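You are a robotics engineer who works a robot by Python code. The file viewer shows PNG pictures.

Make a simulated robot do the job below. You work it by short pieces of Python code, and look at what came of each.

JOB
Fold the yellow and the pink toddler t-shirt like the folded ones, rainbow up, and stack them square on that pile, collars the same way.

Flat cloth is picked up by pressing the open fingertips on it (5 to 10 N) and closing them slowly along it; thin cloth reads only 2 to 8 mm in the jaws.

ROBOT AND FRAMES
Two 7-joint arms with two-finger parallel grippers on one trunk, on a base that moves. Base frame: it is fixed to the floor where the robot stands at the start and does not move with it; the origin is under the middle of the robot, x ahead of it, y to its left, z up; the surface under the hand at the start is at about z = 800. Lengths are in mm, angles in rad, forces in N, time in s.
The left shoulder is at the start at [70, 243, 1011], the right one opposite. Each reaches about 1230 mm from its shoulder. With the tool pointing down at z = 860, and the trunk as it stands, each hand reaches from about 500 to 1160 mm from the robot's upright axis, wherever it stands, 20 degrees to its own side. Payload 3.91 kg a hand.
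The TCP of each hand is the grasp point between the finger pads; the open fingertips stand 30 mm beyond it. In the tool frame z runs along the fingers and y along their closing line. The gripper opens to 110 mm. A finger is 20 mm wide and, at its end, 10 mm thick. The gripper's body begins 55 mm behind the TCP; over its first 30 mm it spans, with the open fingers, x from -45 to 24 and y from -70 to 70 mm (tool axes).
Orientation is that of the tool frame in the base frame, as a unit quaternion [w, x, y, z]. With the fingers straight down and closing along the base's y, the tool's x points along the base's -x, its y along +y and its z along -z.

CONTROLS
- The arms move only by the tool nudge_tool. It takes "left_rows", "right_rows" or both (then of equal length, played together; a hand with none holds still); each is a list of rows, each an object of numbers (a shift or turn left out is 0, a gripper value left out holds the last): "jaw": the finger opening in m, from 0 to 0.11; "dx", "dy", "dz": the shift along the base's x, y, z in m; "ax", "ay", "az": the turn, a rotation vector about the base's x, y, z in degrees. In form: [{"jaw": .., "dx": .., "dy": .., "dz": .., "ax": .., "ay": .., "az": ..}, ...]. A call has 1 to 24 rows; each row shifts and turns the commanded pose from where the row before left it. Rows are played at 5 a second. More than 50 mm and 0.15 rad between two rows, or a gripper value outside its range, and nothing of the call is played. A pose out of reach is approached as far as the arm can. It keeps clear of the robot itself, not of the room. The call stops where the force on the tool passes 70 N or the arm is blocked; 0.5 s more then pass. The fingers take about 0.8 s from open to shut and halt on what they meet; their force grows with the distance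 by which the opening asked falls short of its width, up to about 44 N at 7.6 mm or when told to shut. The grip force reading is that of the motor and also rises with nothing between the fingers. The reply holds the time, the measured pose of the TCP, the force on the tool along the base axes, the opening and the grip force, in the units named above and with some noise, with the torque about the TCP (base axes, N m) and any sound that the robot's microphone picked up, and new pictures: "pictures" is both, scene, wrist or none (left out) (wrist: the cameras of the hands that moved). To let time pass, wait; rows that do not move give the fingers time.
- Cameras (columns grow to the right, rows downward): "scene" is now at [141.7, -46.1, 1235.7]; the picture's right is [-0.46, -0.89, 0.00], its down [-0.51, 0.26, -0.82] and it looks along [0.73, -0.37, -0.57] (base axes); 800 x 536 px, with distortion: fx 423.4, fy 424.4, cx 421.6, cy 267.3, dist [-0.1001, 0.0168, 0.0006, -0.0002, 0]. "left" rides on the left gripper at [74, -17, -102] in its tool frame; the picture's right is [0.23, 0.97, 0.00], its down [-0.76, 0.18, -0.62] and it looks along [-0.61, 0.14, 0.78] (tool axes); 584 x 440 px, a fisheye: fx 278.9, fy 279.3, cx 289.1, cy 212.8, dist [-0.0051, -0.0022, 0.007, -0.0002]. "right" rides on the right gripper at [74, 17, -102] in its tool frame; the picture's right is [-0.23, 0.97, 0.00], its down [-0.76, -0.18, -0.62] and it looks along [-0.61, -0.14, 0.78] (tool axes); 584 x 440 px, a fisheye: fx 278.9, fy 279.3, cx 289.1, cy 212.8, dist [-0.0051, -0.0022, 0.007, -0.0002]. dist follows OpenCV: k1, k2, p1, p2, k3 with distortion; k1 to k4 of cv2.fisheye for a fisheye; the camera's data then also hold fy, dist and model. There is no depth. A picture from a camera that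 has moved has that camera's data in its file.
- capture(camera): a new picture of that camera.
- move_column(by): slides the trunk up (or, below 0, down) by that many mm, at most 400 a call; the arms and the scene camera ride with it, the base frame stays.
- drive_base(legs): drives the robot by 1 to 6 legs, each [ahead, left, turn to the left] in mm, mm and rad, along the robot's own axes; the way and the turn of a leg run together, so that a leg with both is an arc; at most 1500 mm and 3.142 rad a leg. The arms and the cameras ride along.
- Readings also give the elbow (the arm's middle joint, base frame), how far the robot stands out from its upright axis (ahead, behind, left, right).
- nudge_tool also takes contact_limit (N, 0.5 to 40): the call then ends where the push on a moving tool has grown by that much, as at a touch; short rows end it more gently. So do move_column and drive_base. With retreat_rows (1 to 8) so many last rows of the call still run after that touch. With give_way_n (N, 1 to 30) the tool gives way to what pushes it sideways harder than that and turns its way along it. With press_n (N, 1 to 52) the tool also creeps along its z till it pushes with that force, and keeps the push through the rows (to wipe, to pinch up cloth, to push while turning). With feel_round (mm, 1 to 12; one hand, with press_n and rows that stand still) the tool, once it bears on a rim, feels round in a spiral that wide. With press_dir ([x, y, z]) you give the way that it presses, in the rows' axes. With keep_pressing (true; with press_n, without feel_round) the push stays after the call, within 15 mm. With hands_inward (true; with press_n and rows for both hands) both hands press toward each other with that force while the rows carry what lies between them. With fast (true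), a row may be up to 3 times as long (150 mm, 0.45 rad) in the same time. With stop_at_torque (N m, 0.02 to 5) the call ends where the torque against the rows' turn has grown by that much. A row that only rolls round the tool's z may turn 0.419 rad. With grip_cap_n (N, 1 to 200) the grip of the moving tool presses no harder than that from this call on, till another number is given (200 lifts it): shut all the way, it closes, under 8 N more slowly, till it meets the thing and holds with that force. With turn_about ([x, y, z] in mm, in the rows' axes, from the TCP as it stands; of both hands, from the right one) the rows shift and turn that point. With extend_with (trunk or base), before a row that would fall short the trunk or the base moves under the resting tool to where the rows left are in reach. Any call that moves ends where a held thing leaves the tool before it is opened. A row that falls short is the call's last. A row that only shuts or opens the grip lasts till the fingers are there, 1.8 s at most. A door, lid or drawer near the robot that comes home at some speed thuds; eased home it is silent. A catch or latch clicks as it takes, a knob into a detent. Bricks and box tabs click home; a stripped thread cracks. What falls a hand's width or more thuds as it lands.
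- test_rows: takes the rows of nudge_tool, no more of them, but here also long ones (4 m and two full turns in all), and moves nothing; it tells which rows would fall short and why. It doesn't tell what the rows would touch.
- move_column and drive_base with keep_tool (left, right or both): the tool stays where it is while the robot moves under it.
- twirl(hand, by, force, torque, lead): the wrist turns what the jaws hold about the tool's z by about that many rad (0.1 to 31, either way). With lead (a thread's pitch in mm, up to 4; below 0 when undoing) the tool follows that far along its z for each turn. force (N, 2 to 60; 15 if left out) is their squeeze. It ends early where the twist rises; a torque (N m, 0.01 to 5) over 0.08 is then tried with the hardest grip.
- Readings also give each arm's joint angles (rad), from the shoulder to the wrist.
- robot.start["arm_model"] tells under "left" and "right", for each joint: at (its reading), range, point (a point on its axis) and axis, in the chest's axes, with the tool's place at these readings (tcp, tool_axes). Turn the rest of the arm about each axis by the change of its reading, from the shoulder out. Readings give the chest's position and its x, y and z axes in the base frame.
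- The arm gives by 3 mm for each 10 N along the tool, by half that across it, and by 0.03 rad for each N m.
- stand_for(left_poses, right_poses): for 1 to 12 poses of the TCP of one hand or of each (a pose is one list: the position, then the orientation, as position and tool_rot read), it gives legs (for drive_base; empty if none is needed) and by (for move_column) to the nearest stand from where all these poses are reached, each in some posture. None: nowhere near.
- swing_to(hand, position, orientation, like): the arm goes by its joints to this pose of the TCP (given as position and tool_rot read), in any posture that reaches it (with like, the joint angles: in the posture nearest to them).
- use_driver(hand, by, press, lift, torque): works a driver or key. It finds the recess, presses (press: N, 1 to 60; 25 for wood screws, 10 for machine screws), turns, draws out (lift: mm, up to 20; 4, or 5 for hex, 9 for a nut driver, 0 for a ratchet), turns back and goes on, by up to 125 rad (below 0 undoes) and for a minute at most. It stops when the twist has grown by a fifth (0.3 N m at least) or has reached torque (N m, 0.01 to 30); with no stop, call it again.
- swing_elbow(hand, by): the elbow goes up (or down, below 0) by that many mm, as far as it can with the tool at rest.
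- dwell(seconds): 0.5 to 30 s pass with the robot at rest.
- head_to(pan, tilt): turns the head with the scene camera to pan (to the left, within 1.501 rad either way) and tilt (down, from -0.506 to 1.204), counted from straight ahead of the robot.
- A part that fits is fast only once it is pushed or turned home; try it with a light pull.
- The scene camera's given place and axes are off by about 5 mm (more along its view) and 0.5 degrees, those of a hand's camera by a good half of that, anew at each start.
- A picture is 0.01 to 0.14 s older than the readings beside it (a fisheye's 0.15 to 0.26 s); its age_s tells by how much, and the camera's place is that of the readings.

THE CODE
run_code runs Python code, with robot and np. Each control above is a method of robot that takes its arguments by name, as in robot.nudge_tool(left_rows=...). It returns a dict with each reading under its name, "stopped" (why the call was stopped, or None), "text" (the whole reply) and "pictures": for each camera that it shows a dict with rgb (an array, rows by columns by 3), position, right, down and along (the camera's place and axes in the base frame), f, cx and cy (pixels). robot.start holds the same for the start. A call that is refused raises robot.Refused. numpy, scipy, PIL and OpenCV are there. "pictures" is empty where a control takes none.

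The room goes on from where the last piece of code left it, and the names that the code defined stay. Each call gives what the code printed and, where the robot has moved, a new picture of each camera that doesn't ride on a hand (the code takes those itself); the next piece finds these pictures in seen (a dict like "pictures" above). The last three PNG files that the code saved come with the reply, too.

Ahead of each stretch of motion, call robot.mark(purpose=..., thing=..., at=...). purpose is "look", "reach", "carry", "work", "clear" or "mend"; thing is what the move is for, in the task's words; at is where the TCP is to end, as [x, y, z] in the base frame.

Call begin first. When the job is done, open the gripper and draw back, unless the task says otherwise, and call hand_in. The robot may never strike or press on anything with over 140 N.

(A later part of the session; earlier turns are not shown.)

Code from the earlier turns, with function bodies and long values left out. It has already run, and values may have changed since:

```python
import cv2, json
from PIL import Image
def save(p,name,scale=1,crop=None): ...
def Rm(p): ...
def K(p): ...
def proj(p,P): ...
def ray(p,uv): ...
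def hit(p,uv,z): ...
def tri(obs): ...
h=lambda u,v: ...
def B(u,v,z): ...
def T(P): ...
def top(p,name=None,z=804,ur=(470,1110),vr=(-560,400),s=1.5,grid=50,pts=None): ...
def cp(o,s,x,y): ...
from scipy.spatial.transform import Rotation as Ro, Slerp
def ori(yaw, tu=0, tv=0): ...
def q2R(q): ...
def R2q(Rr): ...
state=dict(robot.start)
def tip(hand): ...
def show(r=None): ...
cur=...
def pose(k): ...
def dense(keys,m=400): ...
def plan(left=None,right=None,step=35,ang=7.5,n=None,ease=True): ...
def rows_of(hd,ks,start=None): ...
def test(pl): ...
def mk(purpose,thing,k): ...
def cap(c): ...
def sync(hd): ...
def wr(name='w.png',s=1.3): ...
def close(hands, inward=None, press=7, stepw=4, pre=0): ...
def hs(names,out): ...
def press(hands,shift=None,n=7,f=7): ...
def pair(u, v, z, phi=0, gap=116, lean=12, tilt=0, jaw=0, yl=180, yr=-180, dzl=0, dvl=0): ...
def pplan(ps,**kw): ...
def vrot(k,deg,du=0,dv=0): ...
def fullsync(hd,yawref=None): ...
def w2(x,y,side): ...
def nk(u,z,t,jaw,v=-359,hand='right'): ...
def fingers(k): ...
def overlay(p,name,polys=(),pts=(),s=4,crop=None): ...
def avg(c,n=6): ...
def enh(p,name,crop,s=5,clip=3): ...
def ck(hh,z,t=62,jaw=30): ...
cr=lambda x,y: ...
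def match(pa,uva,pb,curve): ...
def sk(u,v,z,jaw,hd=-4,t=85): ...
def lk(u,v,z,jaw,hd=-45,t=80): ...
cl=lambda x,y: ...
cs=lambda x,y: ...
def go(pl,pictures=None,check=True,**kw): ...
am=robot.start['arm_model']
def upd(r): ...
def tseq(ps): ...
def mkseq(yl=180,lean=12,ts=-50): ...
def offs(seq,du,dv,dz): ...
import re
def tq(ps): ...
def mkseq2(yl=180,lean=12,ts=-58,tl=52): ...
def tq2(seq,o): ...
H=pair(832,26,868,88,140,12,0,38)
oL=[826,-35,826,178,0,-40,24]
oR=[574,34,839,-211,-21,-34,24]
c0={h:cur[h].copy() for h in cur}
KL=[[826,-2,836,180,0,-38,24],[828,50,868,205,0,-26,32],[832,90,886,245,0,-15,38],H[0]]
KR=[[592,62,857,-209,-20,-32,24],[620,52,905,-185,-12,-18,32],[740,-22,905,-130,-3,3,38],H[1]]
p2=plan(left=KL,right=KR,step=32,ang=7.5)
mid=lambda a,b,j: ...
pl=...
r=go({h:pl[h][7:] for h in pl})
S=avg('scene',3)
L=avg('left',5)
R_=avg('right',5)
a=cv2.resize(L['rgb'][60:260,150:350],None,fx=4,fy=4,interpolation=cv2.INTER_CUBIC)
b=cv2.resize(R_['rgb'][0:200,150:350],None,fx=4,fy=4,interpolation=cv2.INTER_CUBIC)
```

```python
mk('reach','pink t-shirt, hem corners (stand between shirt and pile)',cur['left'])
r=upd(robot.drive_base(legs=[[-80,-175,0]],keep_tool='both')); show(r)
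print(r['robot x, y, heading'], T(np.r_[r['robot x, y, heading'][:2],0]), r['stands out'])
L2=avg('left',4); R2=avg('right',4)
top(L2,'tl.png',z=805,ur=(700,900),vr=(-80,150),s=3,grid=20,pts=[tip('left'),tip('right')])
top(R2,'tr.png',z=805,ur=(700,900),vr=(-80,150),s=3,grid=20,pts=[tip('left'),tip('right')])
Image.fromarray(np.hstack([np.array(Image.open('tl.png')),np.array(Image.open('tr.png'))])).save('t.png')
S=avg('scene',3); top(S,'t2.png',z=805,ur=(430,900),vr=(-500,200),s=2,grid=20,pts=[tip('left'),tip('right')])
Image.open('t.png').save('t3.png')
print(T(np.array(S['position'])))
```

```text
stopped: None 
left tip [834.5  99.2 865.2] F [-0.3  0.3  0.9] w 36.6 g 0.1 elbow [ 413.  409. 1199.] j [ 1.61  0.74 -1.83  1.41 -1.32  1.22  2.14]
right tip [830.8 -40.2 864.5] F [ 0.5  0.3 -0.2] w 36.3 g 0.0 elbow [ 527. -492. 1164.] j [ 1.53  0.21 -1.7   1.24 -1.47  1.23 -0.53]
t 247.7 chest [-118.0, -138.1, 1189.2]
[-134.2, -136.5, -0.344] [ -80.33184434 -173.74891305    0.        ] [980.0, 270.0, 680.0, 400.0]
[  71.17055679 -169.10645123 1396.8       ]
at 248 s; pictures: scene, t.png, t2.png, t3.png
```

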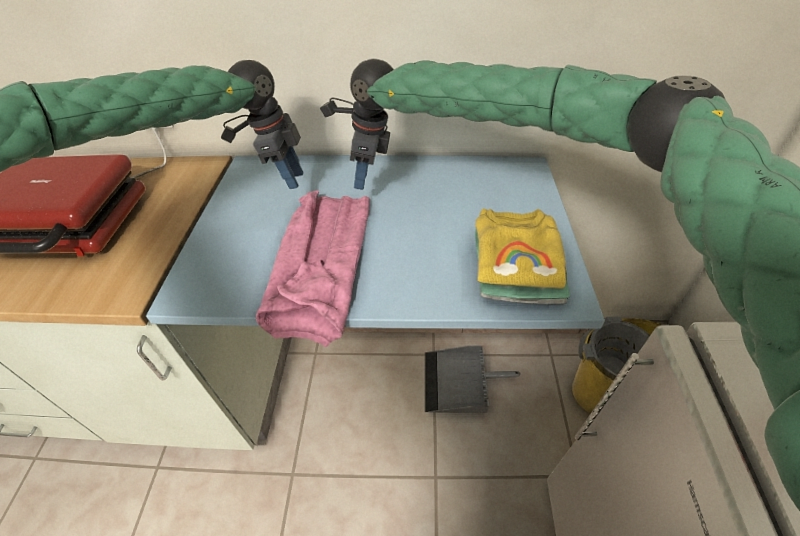

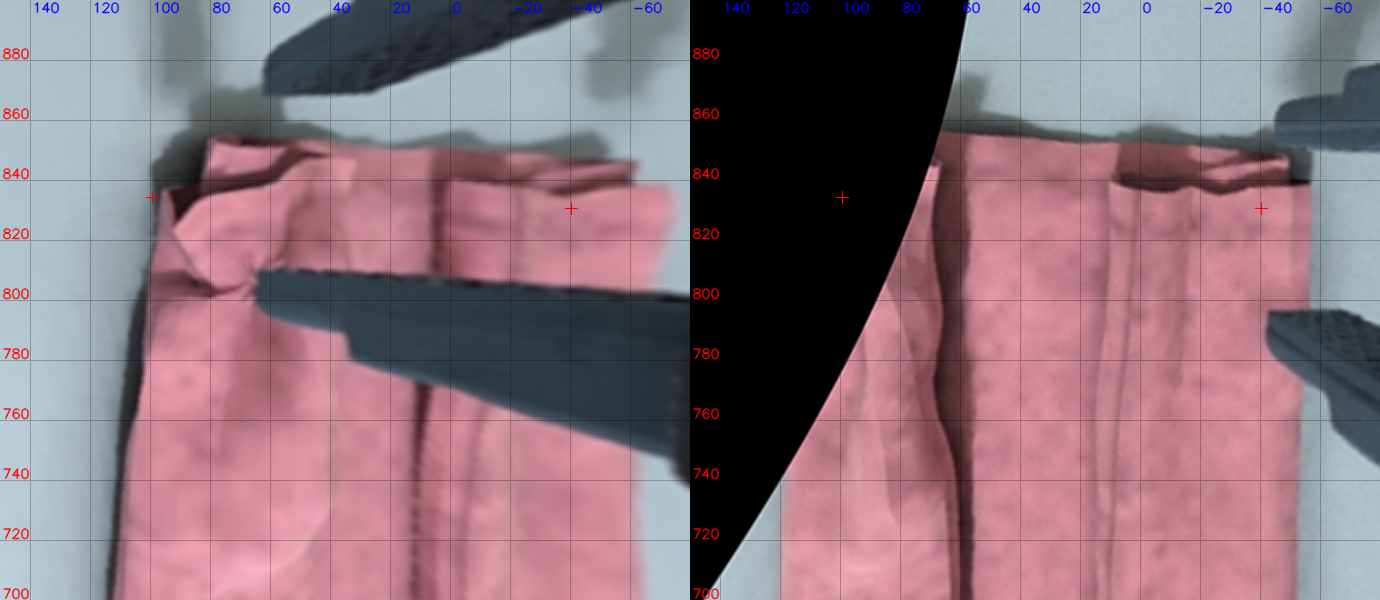

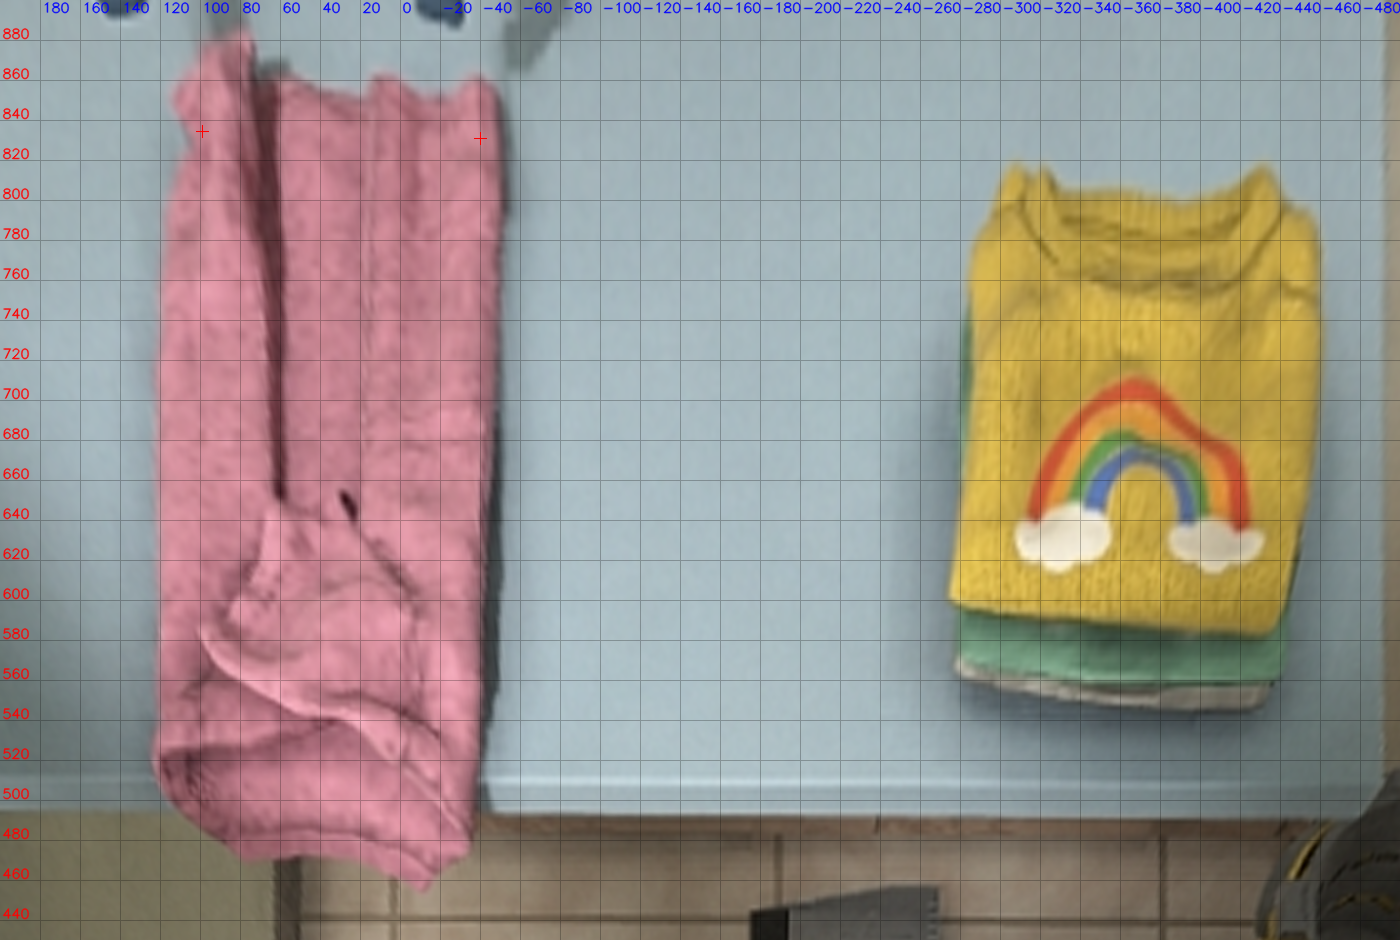

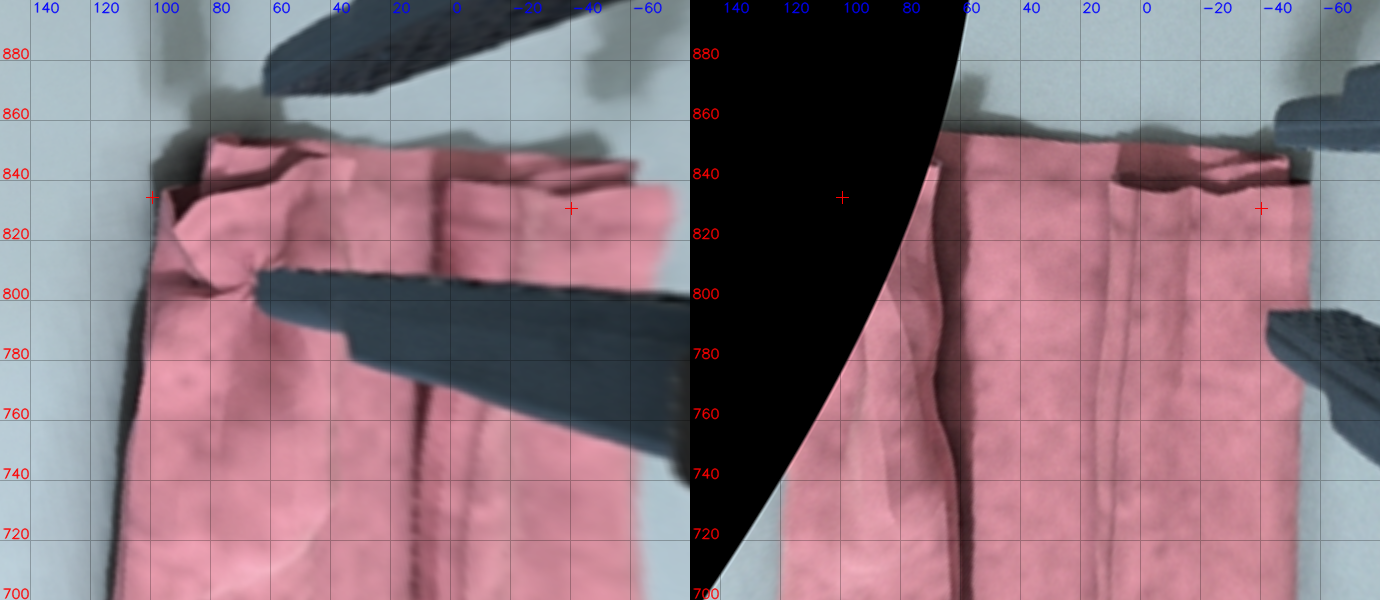

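```python
cur['left'][:3]+=[0.8,2.5,0.3]; cur['right'][:3]+=[1.0,2.9,0.4]
G1=pair(824,24,838,87.8,126,12,0,38); G=pair(824,22.5,813,87.8,116,12,0,38)
fut=[G,pair(760,28,920,88,116,12,-15,0),pair(660,32,950,88,116,12,-28,0),pair(570,36,900,88,116,12,-40,0),pair(525,38,835,88,116,12,-48,0),pair(485,38,830,88,116,12,-58,60),pair(510,38,805,88,116,12,-58,60),pair(530,38,880,88,116,12,-40,0),pair(600,38,1000,88,116,12,-10,0),pair(600,-160,1040,88,116,12,0,0),pair(550,-354,1040,87.3,116,12,8,0),pair(650,-358,985,87.3,116,12,28,0),pair(710,-361,890,87.3,116,12,52,0),pair(765,-361,915,87.3,116,12,52,24)]
print(tq(fut))
mk('reach','pink t-shirt, hem corners',G[0])
r=go(pplan([G1,G],step=20))
r=press(['left','right'],f=8); show(r)
r=close(['left','right'],{'left':(-15,0.6),'right':(-15,0.6)},press=8); show(r)
wr()
```

```text
every row is in reach
stopped: None 
left tip [824.9  80.  805.5] F [-0.8  1.7  7.6] w 36.6 g 0.3 elbow [ 421.  398. 1170.] j [ 1.55  0.72 -1.84  1.4  -1.36  1.16  2.16]
right tip [821.9 -34.4 805.8] F [ 0.3 -1.9  8.1] w 36.3 g 0.0 elbow [ 526. -483. 1131.] j [ 1.47  0.19 -1.73  1.21 -1.5   1.18 -0.53]
t 250.9 chest [-119.9, -137.8, 1189.3]
stopped: None 
left tip [811.1  80.2 805.6] F [ 0.9 -0.2  7.1] w 3.0 g 18.4 elbow [ 414.  408. 1171.] j [ 1.55  0.74 -1.84  1.45 -1.37  1.15  2.18]
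right tip [807.4 -33.1 805.8] F [ 2.4  0.1 10.2] w 4.1 g 27.7 elbow [ 525. -492. 1133.] j [ 1.48  0.21 -1.74  1.26 -1.52  1.17 -0.49]
t 253.6 chest [-119.7, -138.0, 1189.2]
at 254 s; pictures: scene, w.png
```

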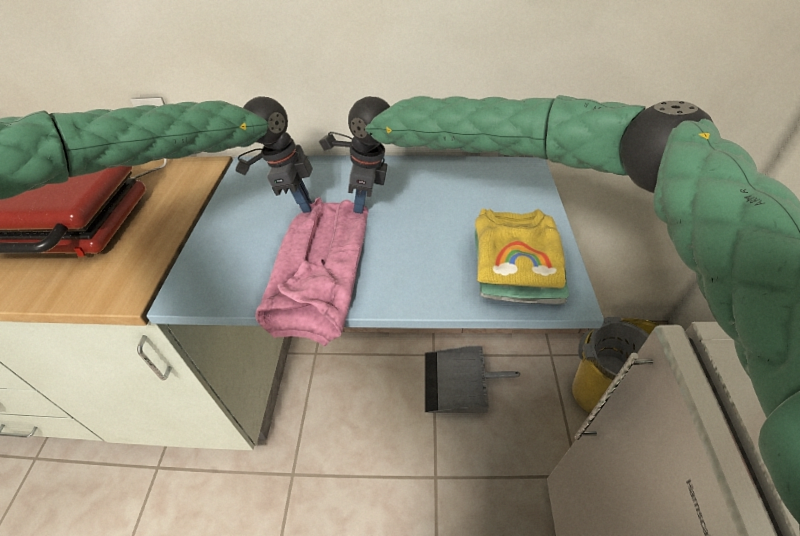

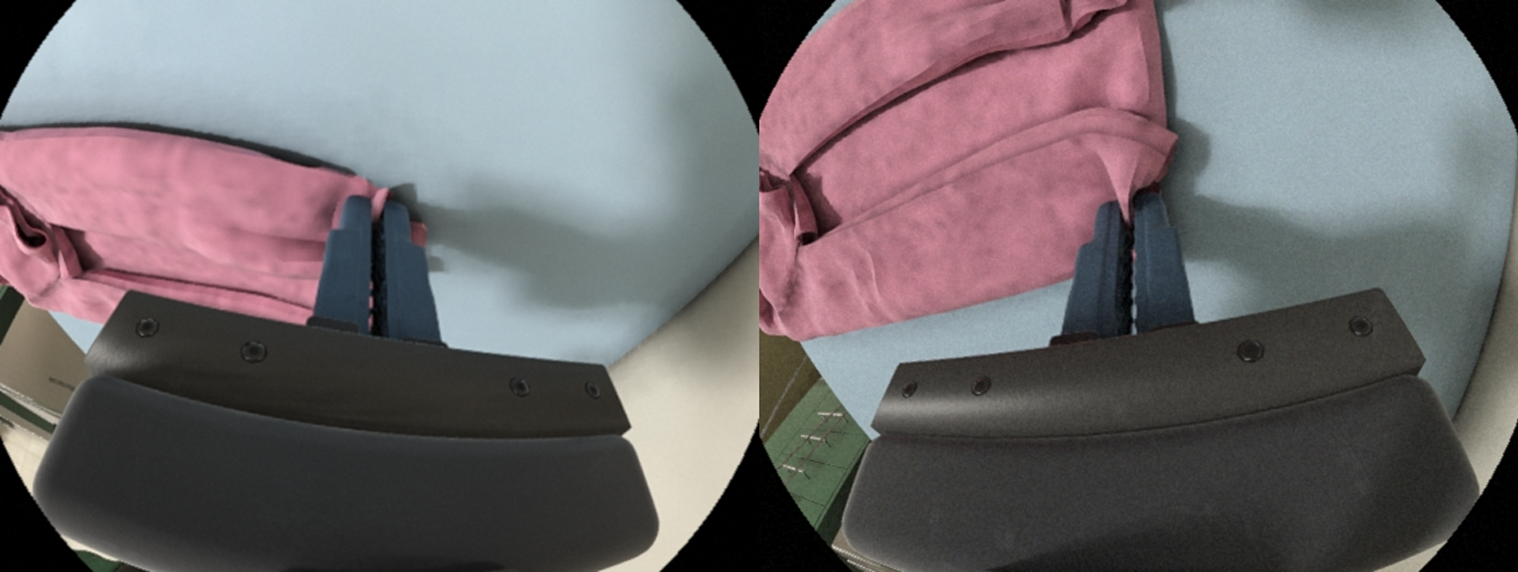

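```python
A1=pair(806,24,835,87.8,116,12,-4,0); A2=pair(780,26,880,88,116,12,-11,0)
mk('work','pink t-shirt, fold hem over to the collar',pair(525,38,835,88,116,12,-48,0)[0])
r=go(pplan([A1,A2],step=20)); show(r)
wr()
S=avg('scene',3); save(S,'s.png',4,crop=(230,140,430,360))
```

```text
stopped: None 
left tip [779.9  84.3 877.4] F [-0.2  0.2  0.9] w 3.0 g 18.3 elbow [ 368.  460. 1205.] j [ 1.64  0.87 -1.83  1.69 -1.54  1.06  2.33]
right tip [775.8 -31.7 876.5] F [0.7 0.2 0. ] w 3.9 g 26.9 elbow [ 521. -530. 1188.] j [ 1.58  0.28 -1.76  1.52 -1.69  1.12 -0.28]
t 256.2 chest [-118.9, -137.6, 1189.2]
at 256 s; pictures: scene, w.png, s.png
```

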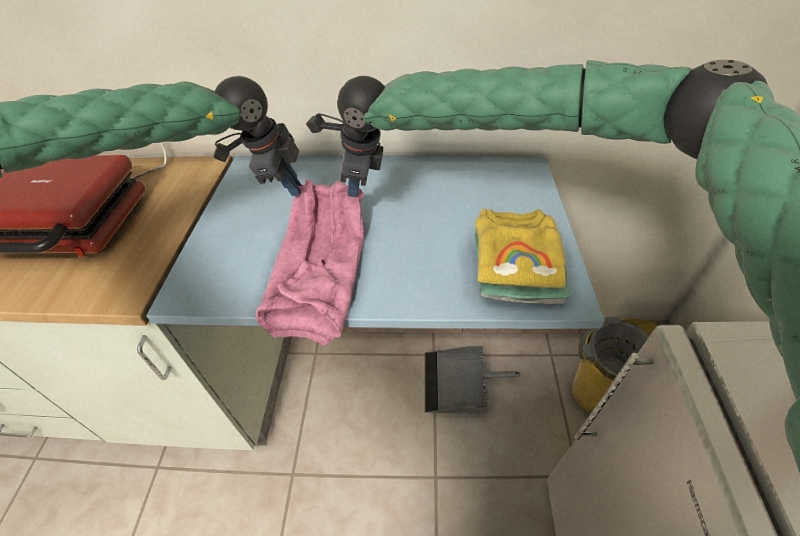

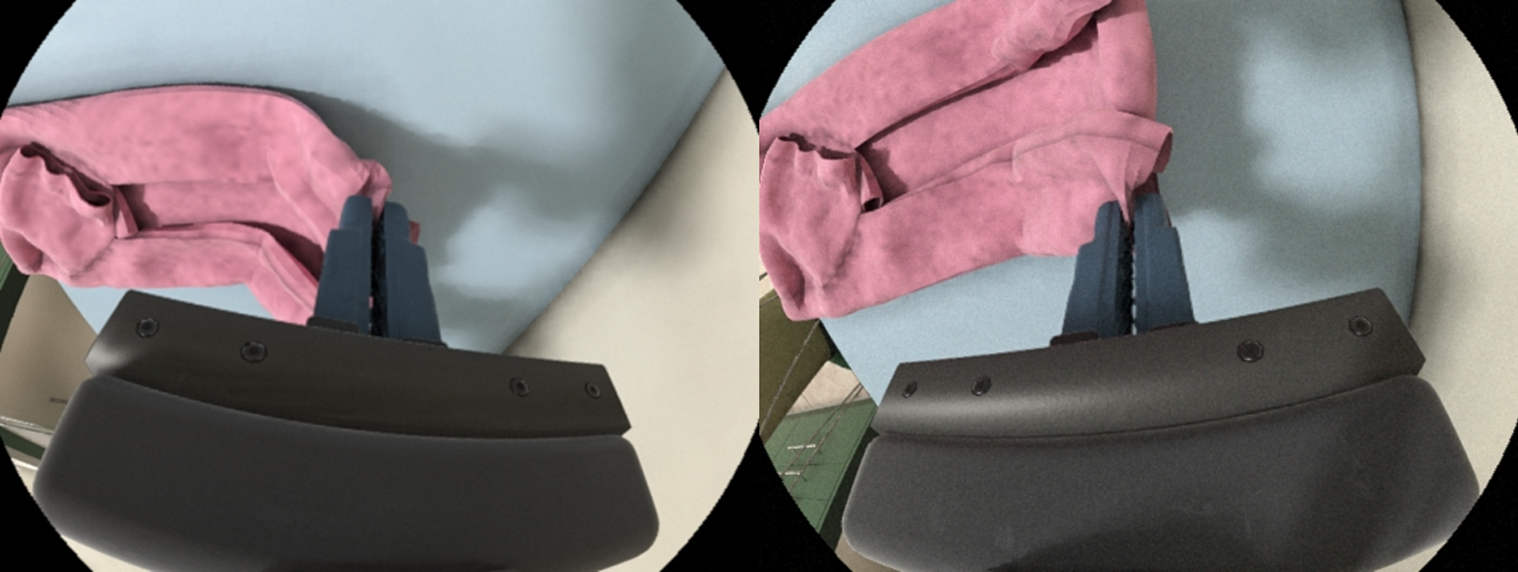

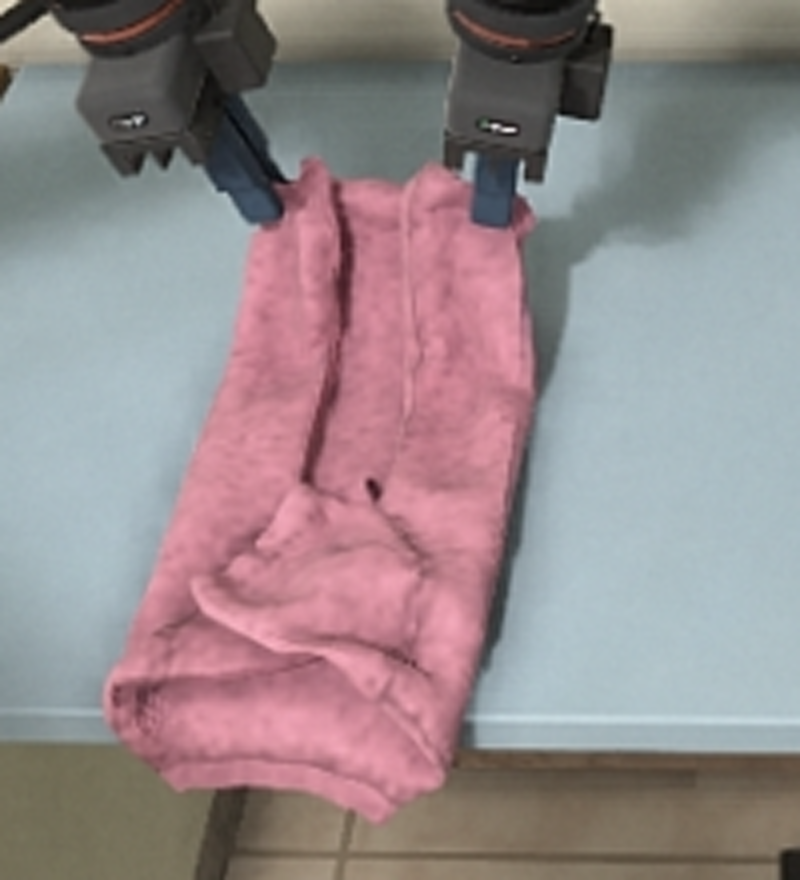

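```python
P_=lambda u,v,z,t,j=0,g=116,ph=87.6,ln=12: pair(u,v,z,ph,g,ln,t,j)
ks=[P_(730,29,915,-19),P_(665,31,928,-28),P_(600,34,910,-36),P_(555,36,876,-43),P_(532,37,842,-48)]
r=go(pplan(ks,step=24,ang=6)); show(r)
wr()
S=avg('scene',3); save(S,'s.png',4,crop=(220,190,430,380))
top(S,'t2.png',z=812,ur=(430,760),vr=(-120,200),s=2.6,grid=20,pts=[tip('left'),tip('right')])
```

```text
stopped: None 
left tip [533.3  95.1 839.2] F [-0.5 -0.6  2.1] w 3.0 g 18.2 elbow [ 156.  581. 1116.] j [ 1.18  1.3  -1.67  2.43 -2.86  0.9   3.01]
right tip [528.3 -21.  838.3] F [ 0.9 -0.  -1. ] w 3.2 g 44.0 elbow [ 527. -496. 1175.] j [ 1.57  0.21 -2.02  2.18 -2.7   1.49  0.6 ]
t 260.1 chest [-122.2, -135.2, 1189.3]
at 261 s; pictures: scene, w.png, s.png, t2.png
```

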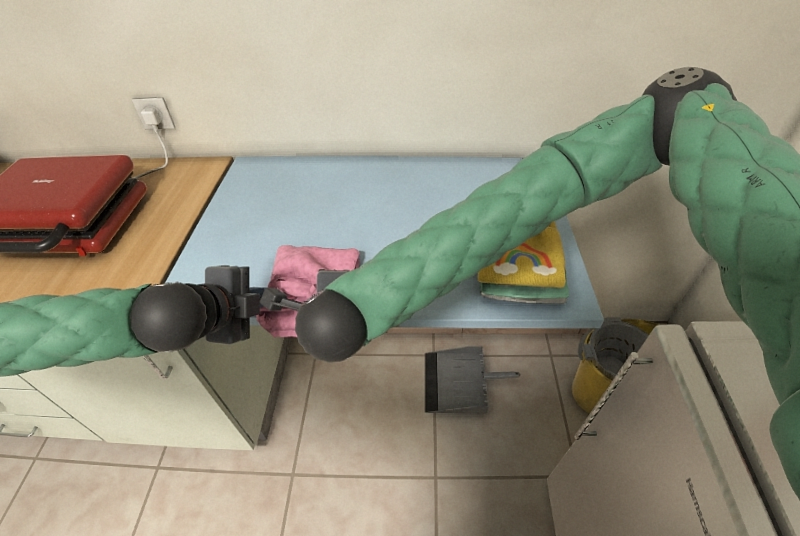

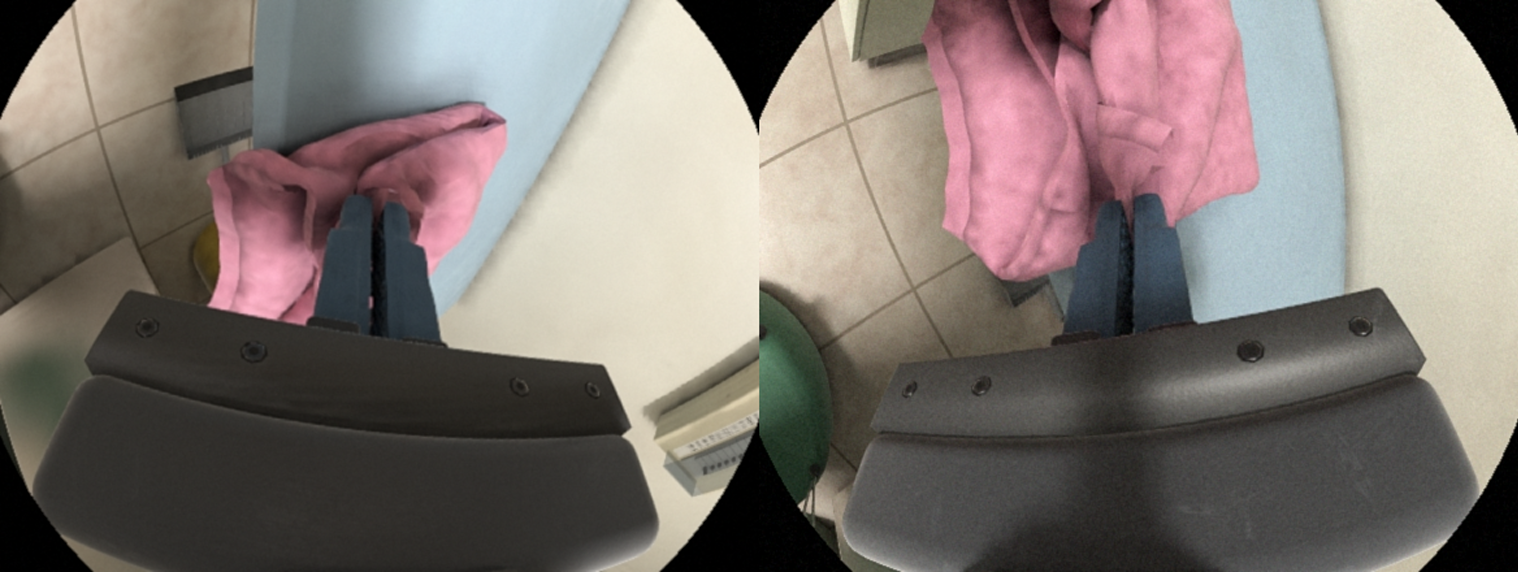

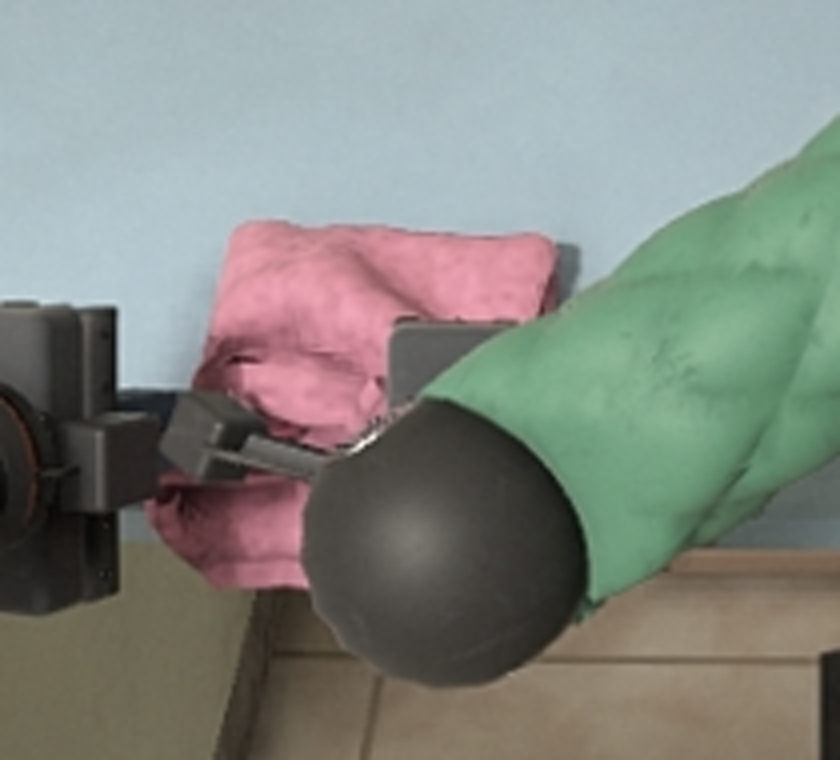

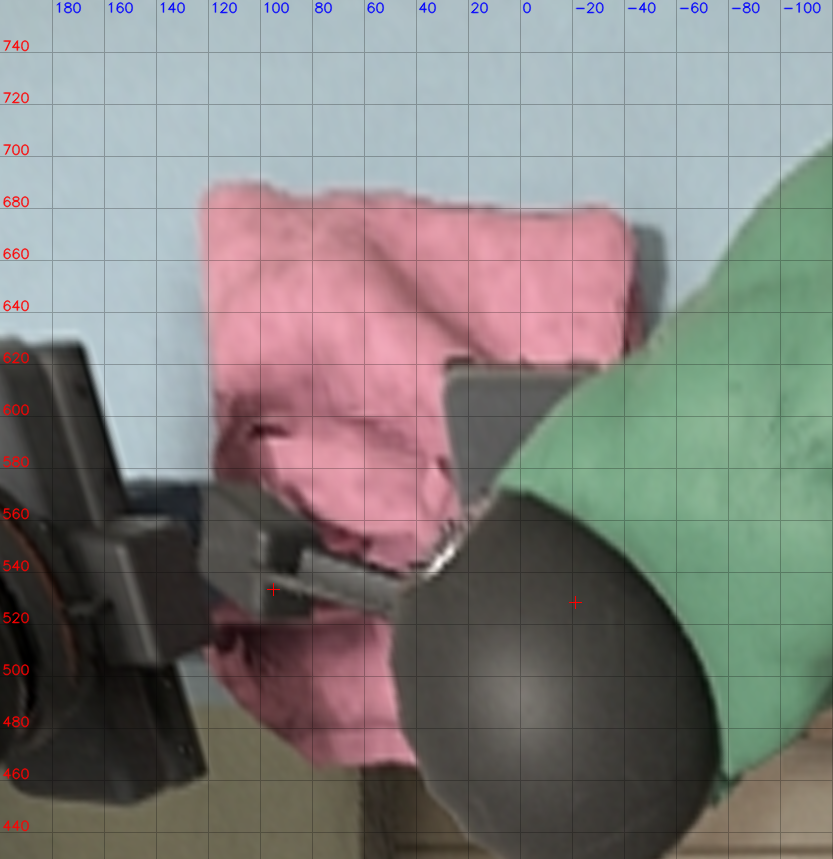

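```python
L=avg('left',5); R_=avg('right',5)
def gridcrop(p,crop,s,name=None,step=20):
    a=cv2.resize(p['rgb'][crop[1]:crop[3],crop[0]:crop[2]],None,fx=s,fy=s,interpolation=cv2.INTER_CUBIC).copy()
    for x in range((crop[0]//step+1)*step,crop[2],step):
        X=int((x-crop[0]+.5)*s); cv2.line(a,(X,0),(X,8),(255,0,0),1); cv2.putText(a,str(x),(X-12,20),0,.4,(255,0,0),1,cv2.LINE_AA)
        for y in range((crop[1]//step+1)*step,crop[3],step): cv2.circle(a,(X,int((y-crop[1]+.5)*s)),1,(0,0,255),-1)
    for y in range((crop[1]//step+1)*step,crop[3],step):
        Y=int((y-crop[1]+.5)*s); cv2.putText(a,str(y),(2,Y+4),0,.4,(255,0,0),1,cv2.LINE_AA)
    if name: Image.fromarray(a).save(name)
    return a
gridcrop(L,(140,50,410,260),4,'a.png'); gridcrop(R_,(110,0,400,230),4,'b.png'); gridcrop(S,(240,230,380,350),7,'c.png',10);
```

```text
at 261 s; pictures: a.png, b.png, c.png
```

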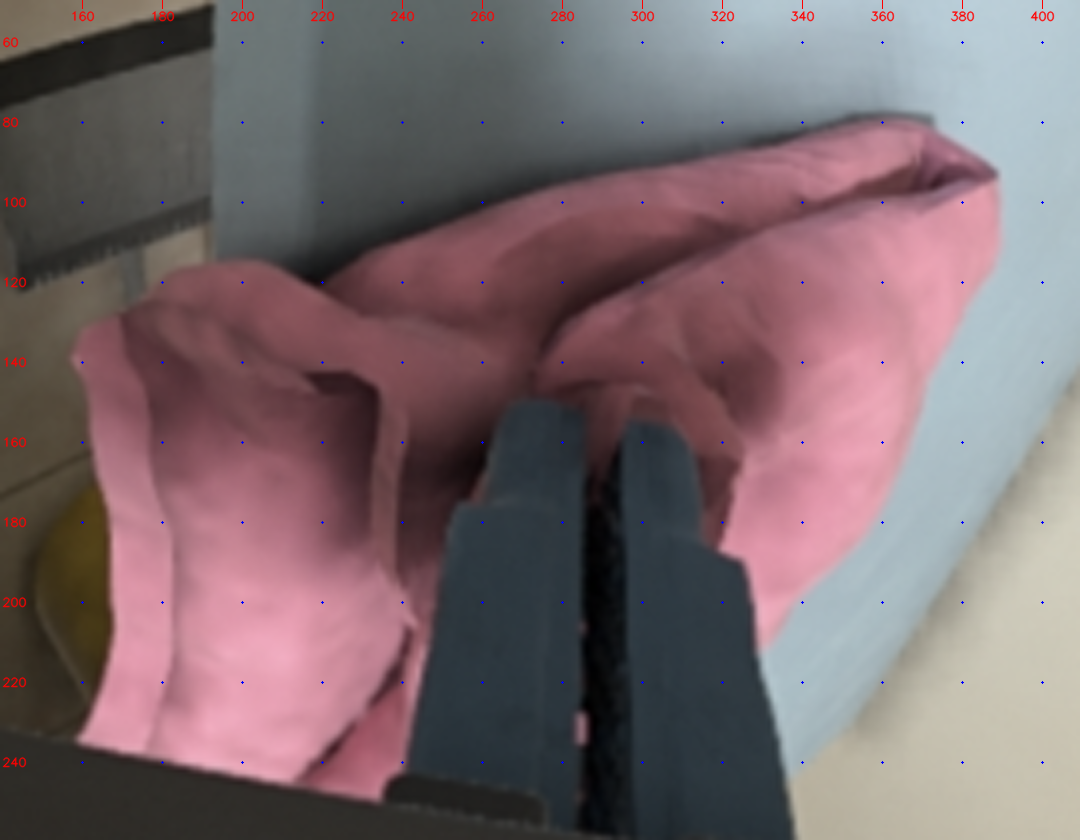

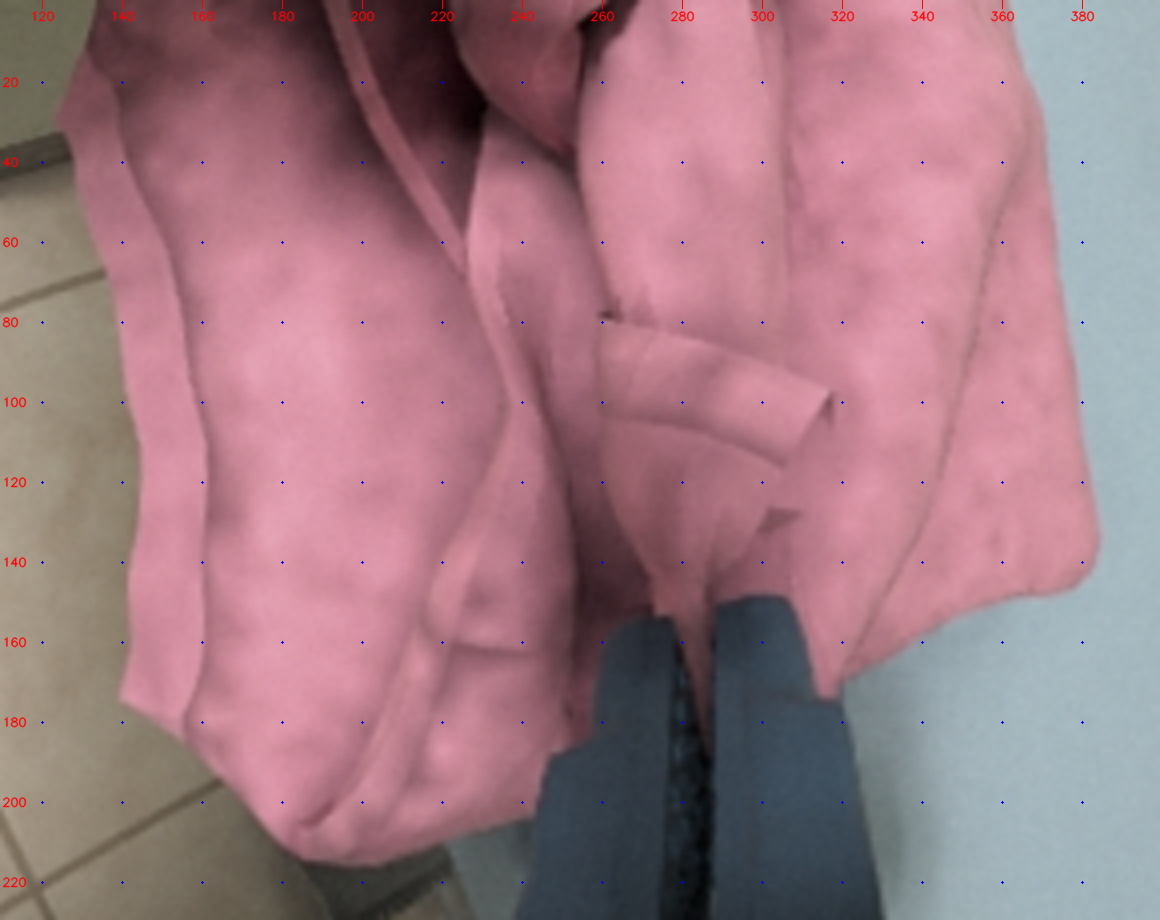

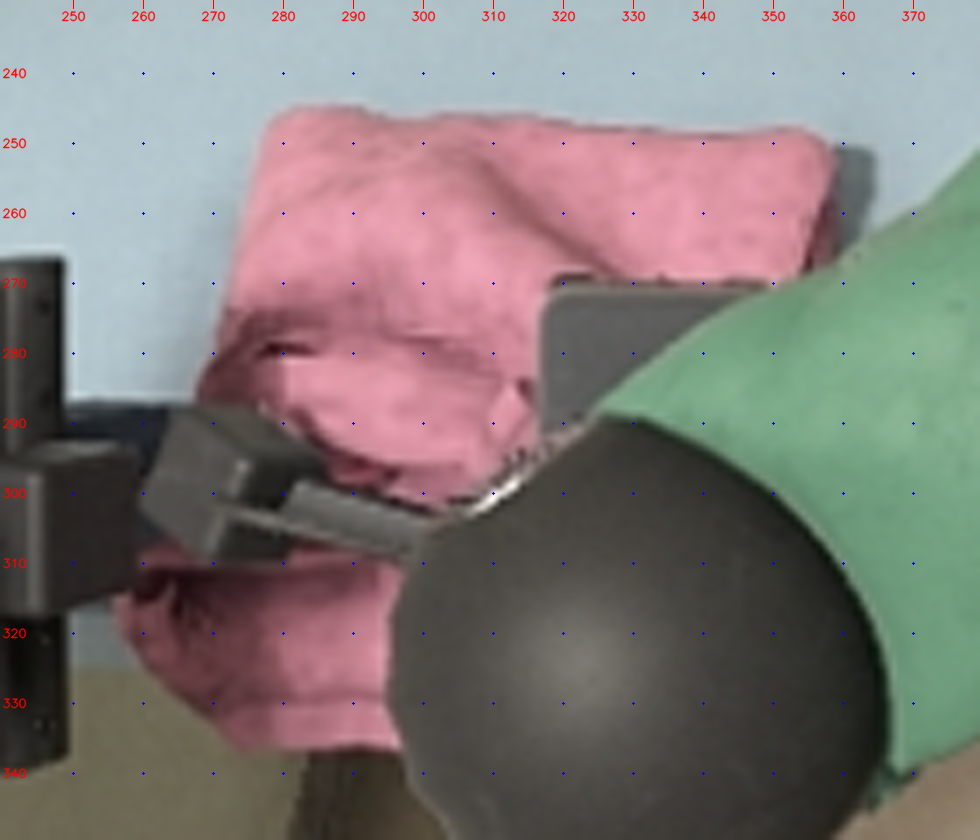

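```python
def tt(name,obs):
    X,e=tri(obs); print(name,T(X).round(1),e)
tt('left peak',[(L,(157.5,139)),(R_,(124,29)),(S,(274,337))])
tt('left peak LR',[(L,(157.5,139)),(R_,(124,29))])
tt('left fold corner',[(L,(388,94)),(S,(279,247))])
tt('right fold corner',[(R_,(383,140)),(S,(357,250))])
tt('lip corner',[(R_,(317,98)),(S,(314,283.5))])
for z in (790,800,810): print(z,'right peak',T(hit(R_,(139.5,174),z)).round(),'right shoulder',T(hit(R_,(188,215),z)).round(), 'left sh',T(hit(L,(185,116),z)).round(),T(hit(L,(205,115),z)).round())
print('table edge',T(hit(L,(218,80),801)).round(),T(hit(L,(193,80),780)).round())
```

```text
left peak [489.2  93.4 773.8] [[2.8, -0.0], [-0.9, -0.8], [0.3, 0.8]]
left peak LR [489.   93.  772.5] [[1.6, -0.4], [-1.5, 0.6]]
left fold corner [661.6 110.3 829.8] [[2.3, -0.2], [0.6, 0.9]]
right fold corner [653.1 -44.2 832. ] [[0.3, -0.3], [0.2, 0.2]]
lip corner [540.3  14.1 861. ] [[1.3, -1.0], [0.2, 0.4]]
790 right peak [466.   4. 790.] right shoulder [483. -33. 790.] left sh [499. 115. 790.] [511. 110. 790.]
800 right peak [464.   5. 800.] right shoulder [480. -29. 800.] left sh [494. 122. 800.] [505. 118. 800.]
810 right peak [462.   7. 810.] right shoulder [477. -25. 810.] left sh [489. 130. 810.] [499. 126. 810.]
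table edge [512. 137. 801.] [510. 129. 780.]
at 261 s; pictures: none, as the robot has not moved
```

```python
def LT(ul,zl,t,w,v=38,g=116,ph=87.0,ln=12):
    # key pair given by the lower fingertip's inner corner
    a=np.radians(abs(t)); sg=1 if t<0 else -1
    return pair(ul+sg*w/2*np.cos(a),v,zl+w/2*np.sin(a),ph,g,ln,t,w)
for ln in (12,6):
  for t in (-52,-58,-65,-72):
    sq=[LT(531,841,-48,28),LT(503,835,-50,28,ln=(12+ln)/2),LT(478,822,(t-50)/2,32,ln=ln),LT(452,778,t,90,ln=ln),LT(465,758,t,110,ln=ln),LT(502,764,t,110,ln=ln),LT(507,806,t,50,ln=ln),LT(513,810,t,0,ln=ln),LT(525,870,-45,0,ln=ln),LT(590,980,-15,0,ln=ln)]
    print(ln,t,re.sub(r' \(1 is at the shoulder\)| hand would fall short','',tq(sq))[:400])
```

```text
12 -52 every row is in reach
12 -58 every row is in reach
12 -65 every row is in reach
12 -72 every row is in reach
6 -52 every row is in reach
6 -58 every row is in reach
6 -65 every row is in reach
6 -72 every row is in reach
at 261 s; pictures: scene
```

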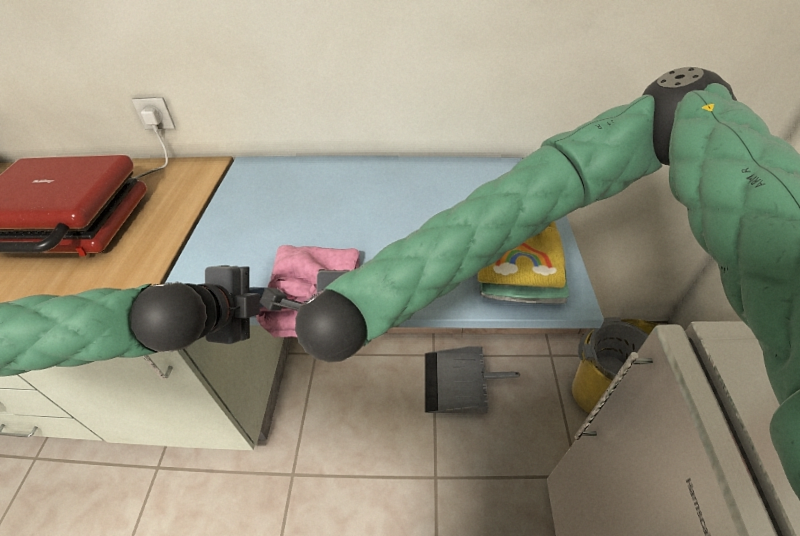

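```python
from scipy.optimize import least_squares
def fk(hd,q,st=None):
    st=st or state; m=am[hd]; Rr=np.eye(3); t=np.zeros(3); pts=[]
    for i in range(7):
        p=np.array(m['point'][i]); a=np.array(m['axis'][i]); a=a/np.linalg.norm(a)
        pts.append(Rr@p+t)
        Ri=Ro.from_rotvec(a*(q[i]-m['at'][i])).as_matrix()
        t=t+Rr@(p-Ri@p); Rr=Rr@Ri
    C=np.array(st['chest axes']).T; c=np.array(st['chest position'])
    return c+C@(Rr@np.array(m['tcp'])+t), C@Rr@np.array(m['tool_axes']).T, [c+C@p for p in pts]
for hd in ('left','right'):
    P,Rm,pts=fk(hd,state[hd+'_joint angles']); print(hd,(P-state[hd+'_position']).round(1),T(pts[3]).round(),T(pts[5]).round())
def ik(hd,k,ez,q0):
    Pt,Rt=pose(k); Rt=Rt.as_matrix()
    def f(q):
        P,Rm,pts=fk(hd,q); return np.r_[P-Pt,300*Ro.from_matrix(Rm@Rt.T).as_rotvec(),pts[3][2]-ez]
    s=least_squares(f,q0); return s.x,np.abs(s.fun).max()
def swivel(hd,k,ezs=range(1250,799,-50)):
    q=np.array(state[hd+'_joint angles']); rg=np.array(am[hd]['range'])
    for ez in ezs:
        q2,e=ik(hd,k,ez,q)
        if e>2: continue
        q=q2; pts=fk(hd,q)[2]; bad=[i+1 for i in range(7) if not rg[i,0]<=q[i]<=rg[i,1]]
        print('  ',hd,'elbow',T(pts[3]).round(),'wrist',T(pts[5]).round(),q.round(2),'BAD' if bad else 'ok',bad)
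for t in (-58,-66):
  for nm,k in (('low',LT(465,758,t,110)),('closed',LT(513,810,t,0))):
    print(t,nm)
    swivel('left',k[0],range(1150,849,-50)); swivel('right',k[1],range(1200,899,-50))
```

```text
left [-4.   4.3  5. ] [ 158.  588. 1111.] [369. 152. 987.]
right [-4.1  3.8  5.3] [ 528. -489. 1177.] [360. -58. 985.]
-58 low
   left elbow [ 196.  578. 1150.] wrist [317. 151. 919.] [ 1.52  1.23 -2.28  2.44 -3.4   0.93  3.44] BAD [5, 7]
   left elbow [ 153.  588. 1100.] wrist [317. 151. 919.] [ 1.15  1.29 -1.86  2.44 -3.34  0.9   3.27] BAD [5, 7]
   left elbow [ 111.  588. 1050.] wrist [317. 151. 919.] [ 0.68  1.3  -1.36  2.44 -3.27  0.88  3.1 ] BAD [5, 7]
   left elbow [  72.  580. 1000.] wrist [317. 151. 919.] [ 0.3   1.25 -0.93  2.44 -3.19  0.87  2.93] BAD [5]
   left elbow [ 34. 563. 950.] wrist [317. 151. 919.] [ 0.06  1.16 -0.64  2.44 -3.11  0.87  2.76] BAD [5]
   left elbow [ -1. 537. 900.] wrist [317. 151. 919.] [-0.09  1.05 -0.45  2.44 -3.04  0.88  2.58] BAD [5]
   left elbow [-34. 501. 850.] wrist [317. 151. 919.] [-0.18  0.93 -0.31  2.44 -2.96  0.9   2.4 ] BAD [5]
   right elbow [ 534. -402. 1200.] wrist [306. -56. 919.] [ 1.63  0.04 -2.24  2.19 -2.82  1.62  0.85] ok []
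   right elbow [ 532. -439. 1150.] wrist [306. -56. 919.] [ 1.53  0.12 -2.16  2.19 -2.88  1.66  0.73] BAD [5]
   right elbow [ 523. -469. 1100.] wrist [306. -56. 919.] [ 1.43  0.17 -2.07  2.19 -2.95  1.68  0.61] BAD [5]
   right elbow [ 508. -495. 1050.] wrist [306. -56. 919.] [ 1.33  0.22 -1.98  2.19 -3.01  1.7   0.49] BAD [5]
   right elbow [ 488. -516. 1000.] wrist [306. -56. 919.] [ 1.22  0.26 -1.89  2.19 -3.08  1.71  0.37] BAD [5]
   right elbow [ 461. -531.  950.] wrist [306. -56. 919.] [ 1.11  0.29 -1.79  2.19 -3.15  1.72  0.25] BAD [5]
   right elbow [ 429. -541.  900.] wrist [306. -56. 919.] [ 0.99  0.31 -1.68  2.19 -3.22  1.71  0.12] BAD [5]
-58 closed
   left elbow [ 200.  577. 1150.] wrist [336. 151. 924.] [ 1.51  1.23 -2.23  2.42 -3.36  0.91  3.41] BAD [5, 7]
   left elbow [ 160.  585. 1100.] wrist [336. 151. 924.] [ 1.16  1.28 -1.83  2.42 -3.29  0.89  3.25] BAD [5, 7]
   left elbow [ 122.  586. 1050.] wrist [336. 151. 924.] [ 0.73  1.29 -1.36  2.42 -3.22  0.87  3.08] BAD [5, 7]
   left elbow [  85.  577. 1000.] wrist [336. 151. 924.] [ 0.37  1.24 -0.96  2.42 -3.15  0.87  2.91] BAD [5]
   left elbow [ 50. 561. 950.] wrist [336. 151. 924.] [ 0.12  1.15 -0.68  2.42 -3.07  0.87  2.74] BAD [5]
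   left elbow [ 17. 536. 900.] wrist [336. 151. 924.] [-0.03  1.05 -0.48  2.42 -3.    0.88  2.57] BAD [5]
   left elbow [-14. 501. 850.] wrist [336. 151. 924.] [-0.12  0.93 -0.34  2.42 -2.93  0.91  2.4 ] BAD [5]
   right elbow [ 534. -418. 1200.] wrist [325. -56. 924.] [ 1.63  0.08 -2.22  2.17 -2.82  1.59  0.81] ok []
   right elbow [ 531. -453. 1150.] wrist [325. -56. 924.] [ 1.53  0.14 -2.13  2.17 -2.88  1.62  0.69] BAD [5]
   right elbow [ 521. -482. 1100.] wrist [325. -56. 924.] [ 1.43  0.2  -2.05  2.17 -2.95  1.65  0.57] BAD [5]
   right elbow [ 506. -505. 1050.] wrist [325. -56. 924.] [ 1.33  0.24 -1.96  2.17 -3.01  1.67  0.45] BAD [5]
   right elbow [ 486. -524. 1000.] wrist [325. -56. 924.] [ 1.22  0.28 -1.86  2.17 -3.08  1.68  0.33] BAD [5]
   right elbow [ 460. -538.  950.] wrist [325. -56. 924.] [ 1.1   0.31 -1.76  2.17 -3.14  1.69  0.21] BAD [5]
   right elbow [ 428. -545.  900.] wrist [325. -56. 924.] [ 0.98  0.32 -1.65  2.17 -3.21  1.68  0.09] BAD [5]
-66 low
   left elbow [ 207.  574. 1150.] wrist [297. 152. 896.] [ 1.54  1.21 -2.38  2.44 -3.65  1.02  3.57] BAD [5, 7]
   left elbow [ 156.  587. 1100.] wrist [297. 152. 896.] [ 1.17  1.29 -1.97  2.44 -3.61  0.95  3.41] BAD [5, 7]
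   left elbow [ 107.  589. 1050.] wrist [297. 152. 896.] [ 0.68  1.31 -1.44  2.44 -3.55  0.89  3.25] BAD [5, 7]
   left elbow [  61.  581. 1000.] wrist [297. 152. 896.] [ 0.25  1.26 -0.96  2.44 -3.47  0.84  3.08] BAD [5, 7]
   left elbow [ 18. 564. 950.] wrist [297. 152. 896.] [-0.02  1.16 -0.65  2.44 -3.38  0.8   2.9 ] BAD [5]
   left elbow [-24. 537. 900.] wrist [297. 152. 896.] [-0.17  1.05 -0.44  2.44 -3.28  0.78  2.7 ] BAD [5]
   left elbow [-62. 498. 850.] wrist [297. 152. 896.] [-0.26  0.92 -0.3   2.44 -3.17  0.76  2.48] BAD [5]
   right elbow [ 533. -367. 1200.] wrist [286. -55. 896.] [ 1.63 -0.02 -2.3   2.19 -2.89  1.75  0.9 ] BAD [5]
   right elbow [ 533. -409. 1150.] wrist [286. -55. 896.] [ 1.53  0.06 -2.22  2.19 -2.98  1.77  0.77] BAD [5]
   right elbow [ 525. -444. 1100.] wrist [286. -55. 896.] [ 1.44  0.13 -2.14  2.19 -3.06  1.79  0.64] BAD [5]
   right elbow [ 511. -475. 1050.] wrist [286. -55. 896.] [ 1.33  0.18 -2.05  2.19 -3.14  1.8   0.51] BAD [5]
   right elbow [ 491. -500. 1000.] wrist [286. -55. 896.] [ 1.23  0.23 -1.96  2.19 -3.23  1.79  0.38] BAD [5]
   right elbow [ 464. -520.  950.] wrist [286. -55. 896.] [ 1.12  0.27 -1.86  2.19 -3.31  1.77  0.26] BAD [5]
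   right elbow [ 431. -534.  900.] wrist [286. -55. 896.] [ 1.    0.3  -1.76  2.19 -3.39  1.75  0.13] BAD [5]
-66 closed
   left elbow [ 214.  571. 1150.] wrist [322. 152. 898.] [ 1.53  1.19 -2.33  2.4  -3.61  0.99  3.56] BAD [5, 7]
   left elbow [ 168.  583. 1100.] wrist [322. 152. 898.] [ 1.19  1.27 -1.95  2.4  -3.56  0.93  3.4 ] BAD [5, 7]
   left elbow [ 123.  585. 1050.] wrist [322. 152. 898.] [ 0.75  1.28 -1.47  2.4  -3.5   0.88  3.24] BAD [5, 7]
   left elbow [  81.  578. 1000.] wrist [322. 152. 898.] [ 0.36  1.24 -1.02  2.4  -3.43  0.83  3.07] BAD [5, 7]
   left elbow [ 40. 562. 950.] wrist [322. 152. 898.] [ 0.09  1.16 -0.71  2.4  -3.34  0.8   2.89] BAD [5]
   left elbow [  2. 537. 900.] wrist [322. 152. 898.] [-0.08  1.05 -0.5   2.4  -3.25  0.78  2.7 ] BAD [5]
   left elbow [-34. 501. 850.] wrist [322. 152. 898.] [-0.18  0.93 -0.35  2.4  -3.14  0.77  2.49] BAD [5]
   right elbow [ 534. -386. 1200.] wrist [311. -55. 898.] [ 1.63  0.01 -2.28  2.16 -2.91  1.7   0.86] BAD [5]
   right elbow [ 532. -427. 1150.] wrist [311. -55. 898.] [ 1.53  0.09 -2.2   2.16 -2.99  1.72  0.73] BAD [5]
   right elbow [ 524. -461. 1100.] wrist [311. -55. 898.] [ 1.43  0.16 -2.12  2.16 -3.07  1.74  0.6 ] BAD [5]
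   right elbow [ 509. -489. 1050.] wrist [311. -55. 898.] [ 1.33  0.21 -2.03  2.16 -3.15  1.74  0.48] BAD [5]
   right elbow [ 488. -512. 1000.] wrist [311. -55. 898.] [ 1.22  0.26 -1.93  2.16 -3.22  1.74  0.35] BAD [5]
   right elbow [ 462. -530.  950.] wrist [311. -55. 898.] [ 1.11  0.29 -1.83  2.16 -3.3   1.72  0.23] BAD [5]
   right elbow [ 429. -542.  900.] wrist [311. -55. 898.] [ 0.99  0.32 -1.72  2.16 -3.37  1.7   0.1 ] BAD [5]
at 261 s; pictures: none, as the robot has not moved
```

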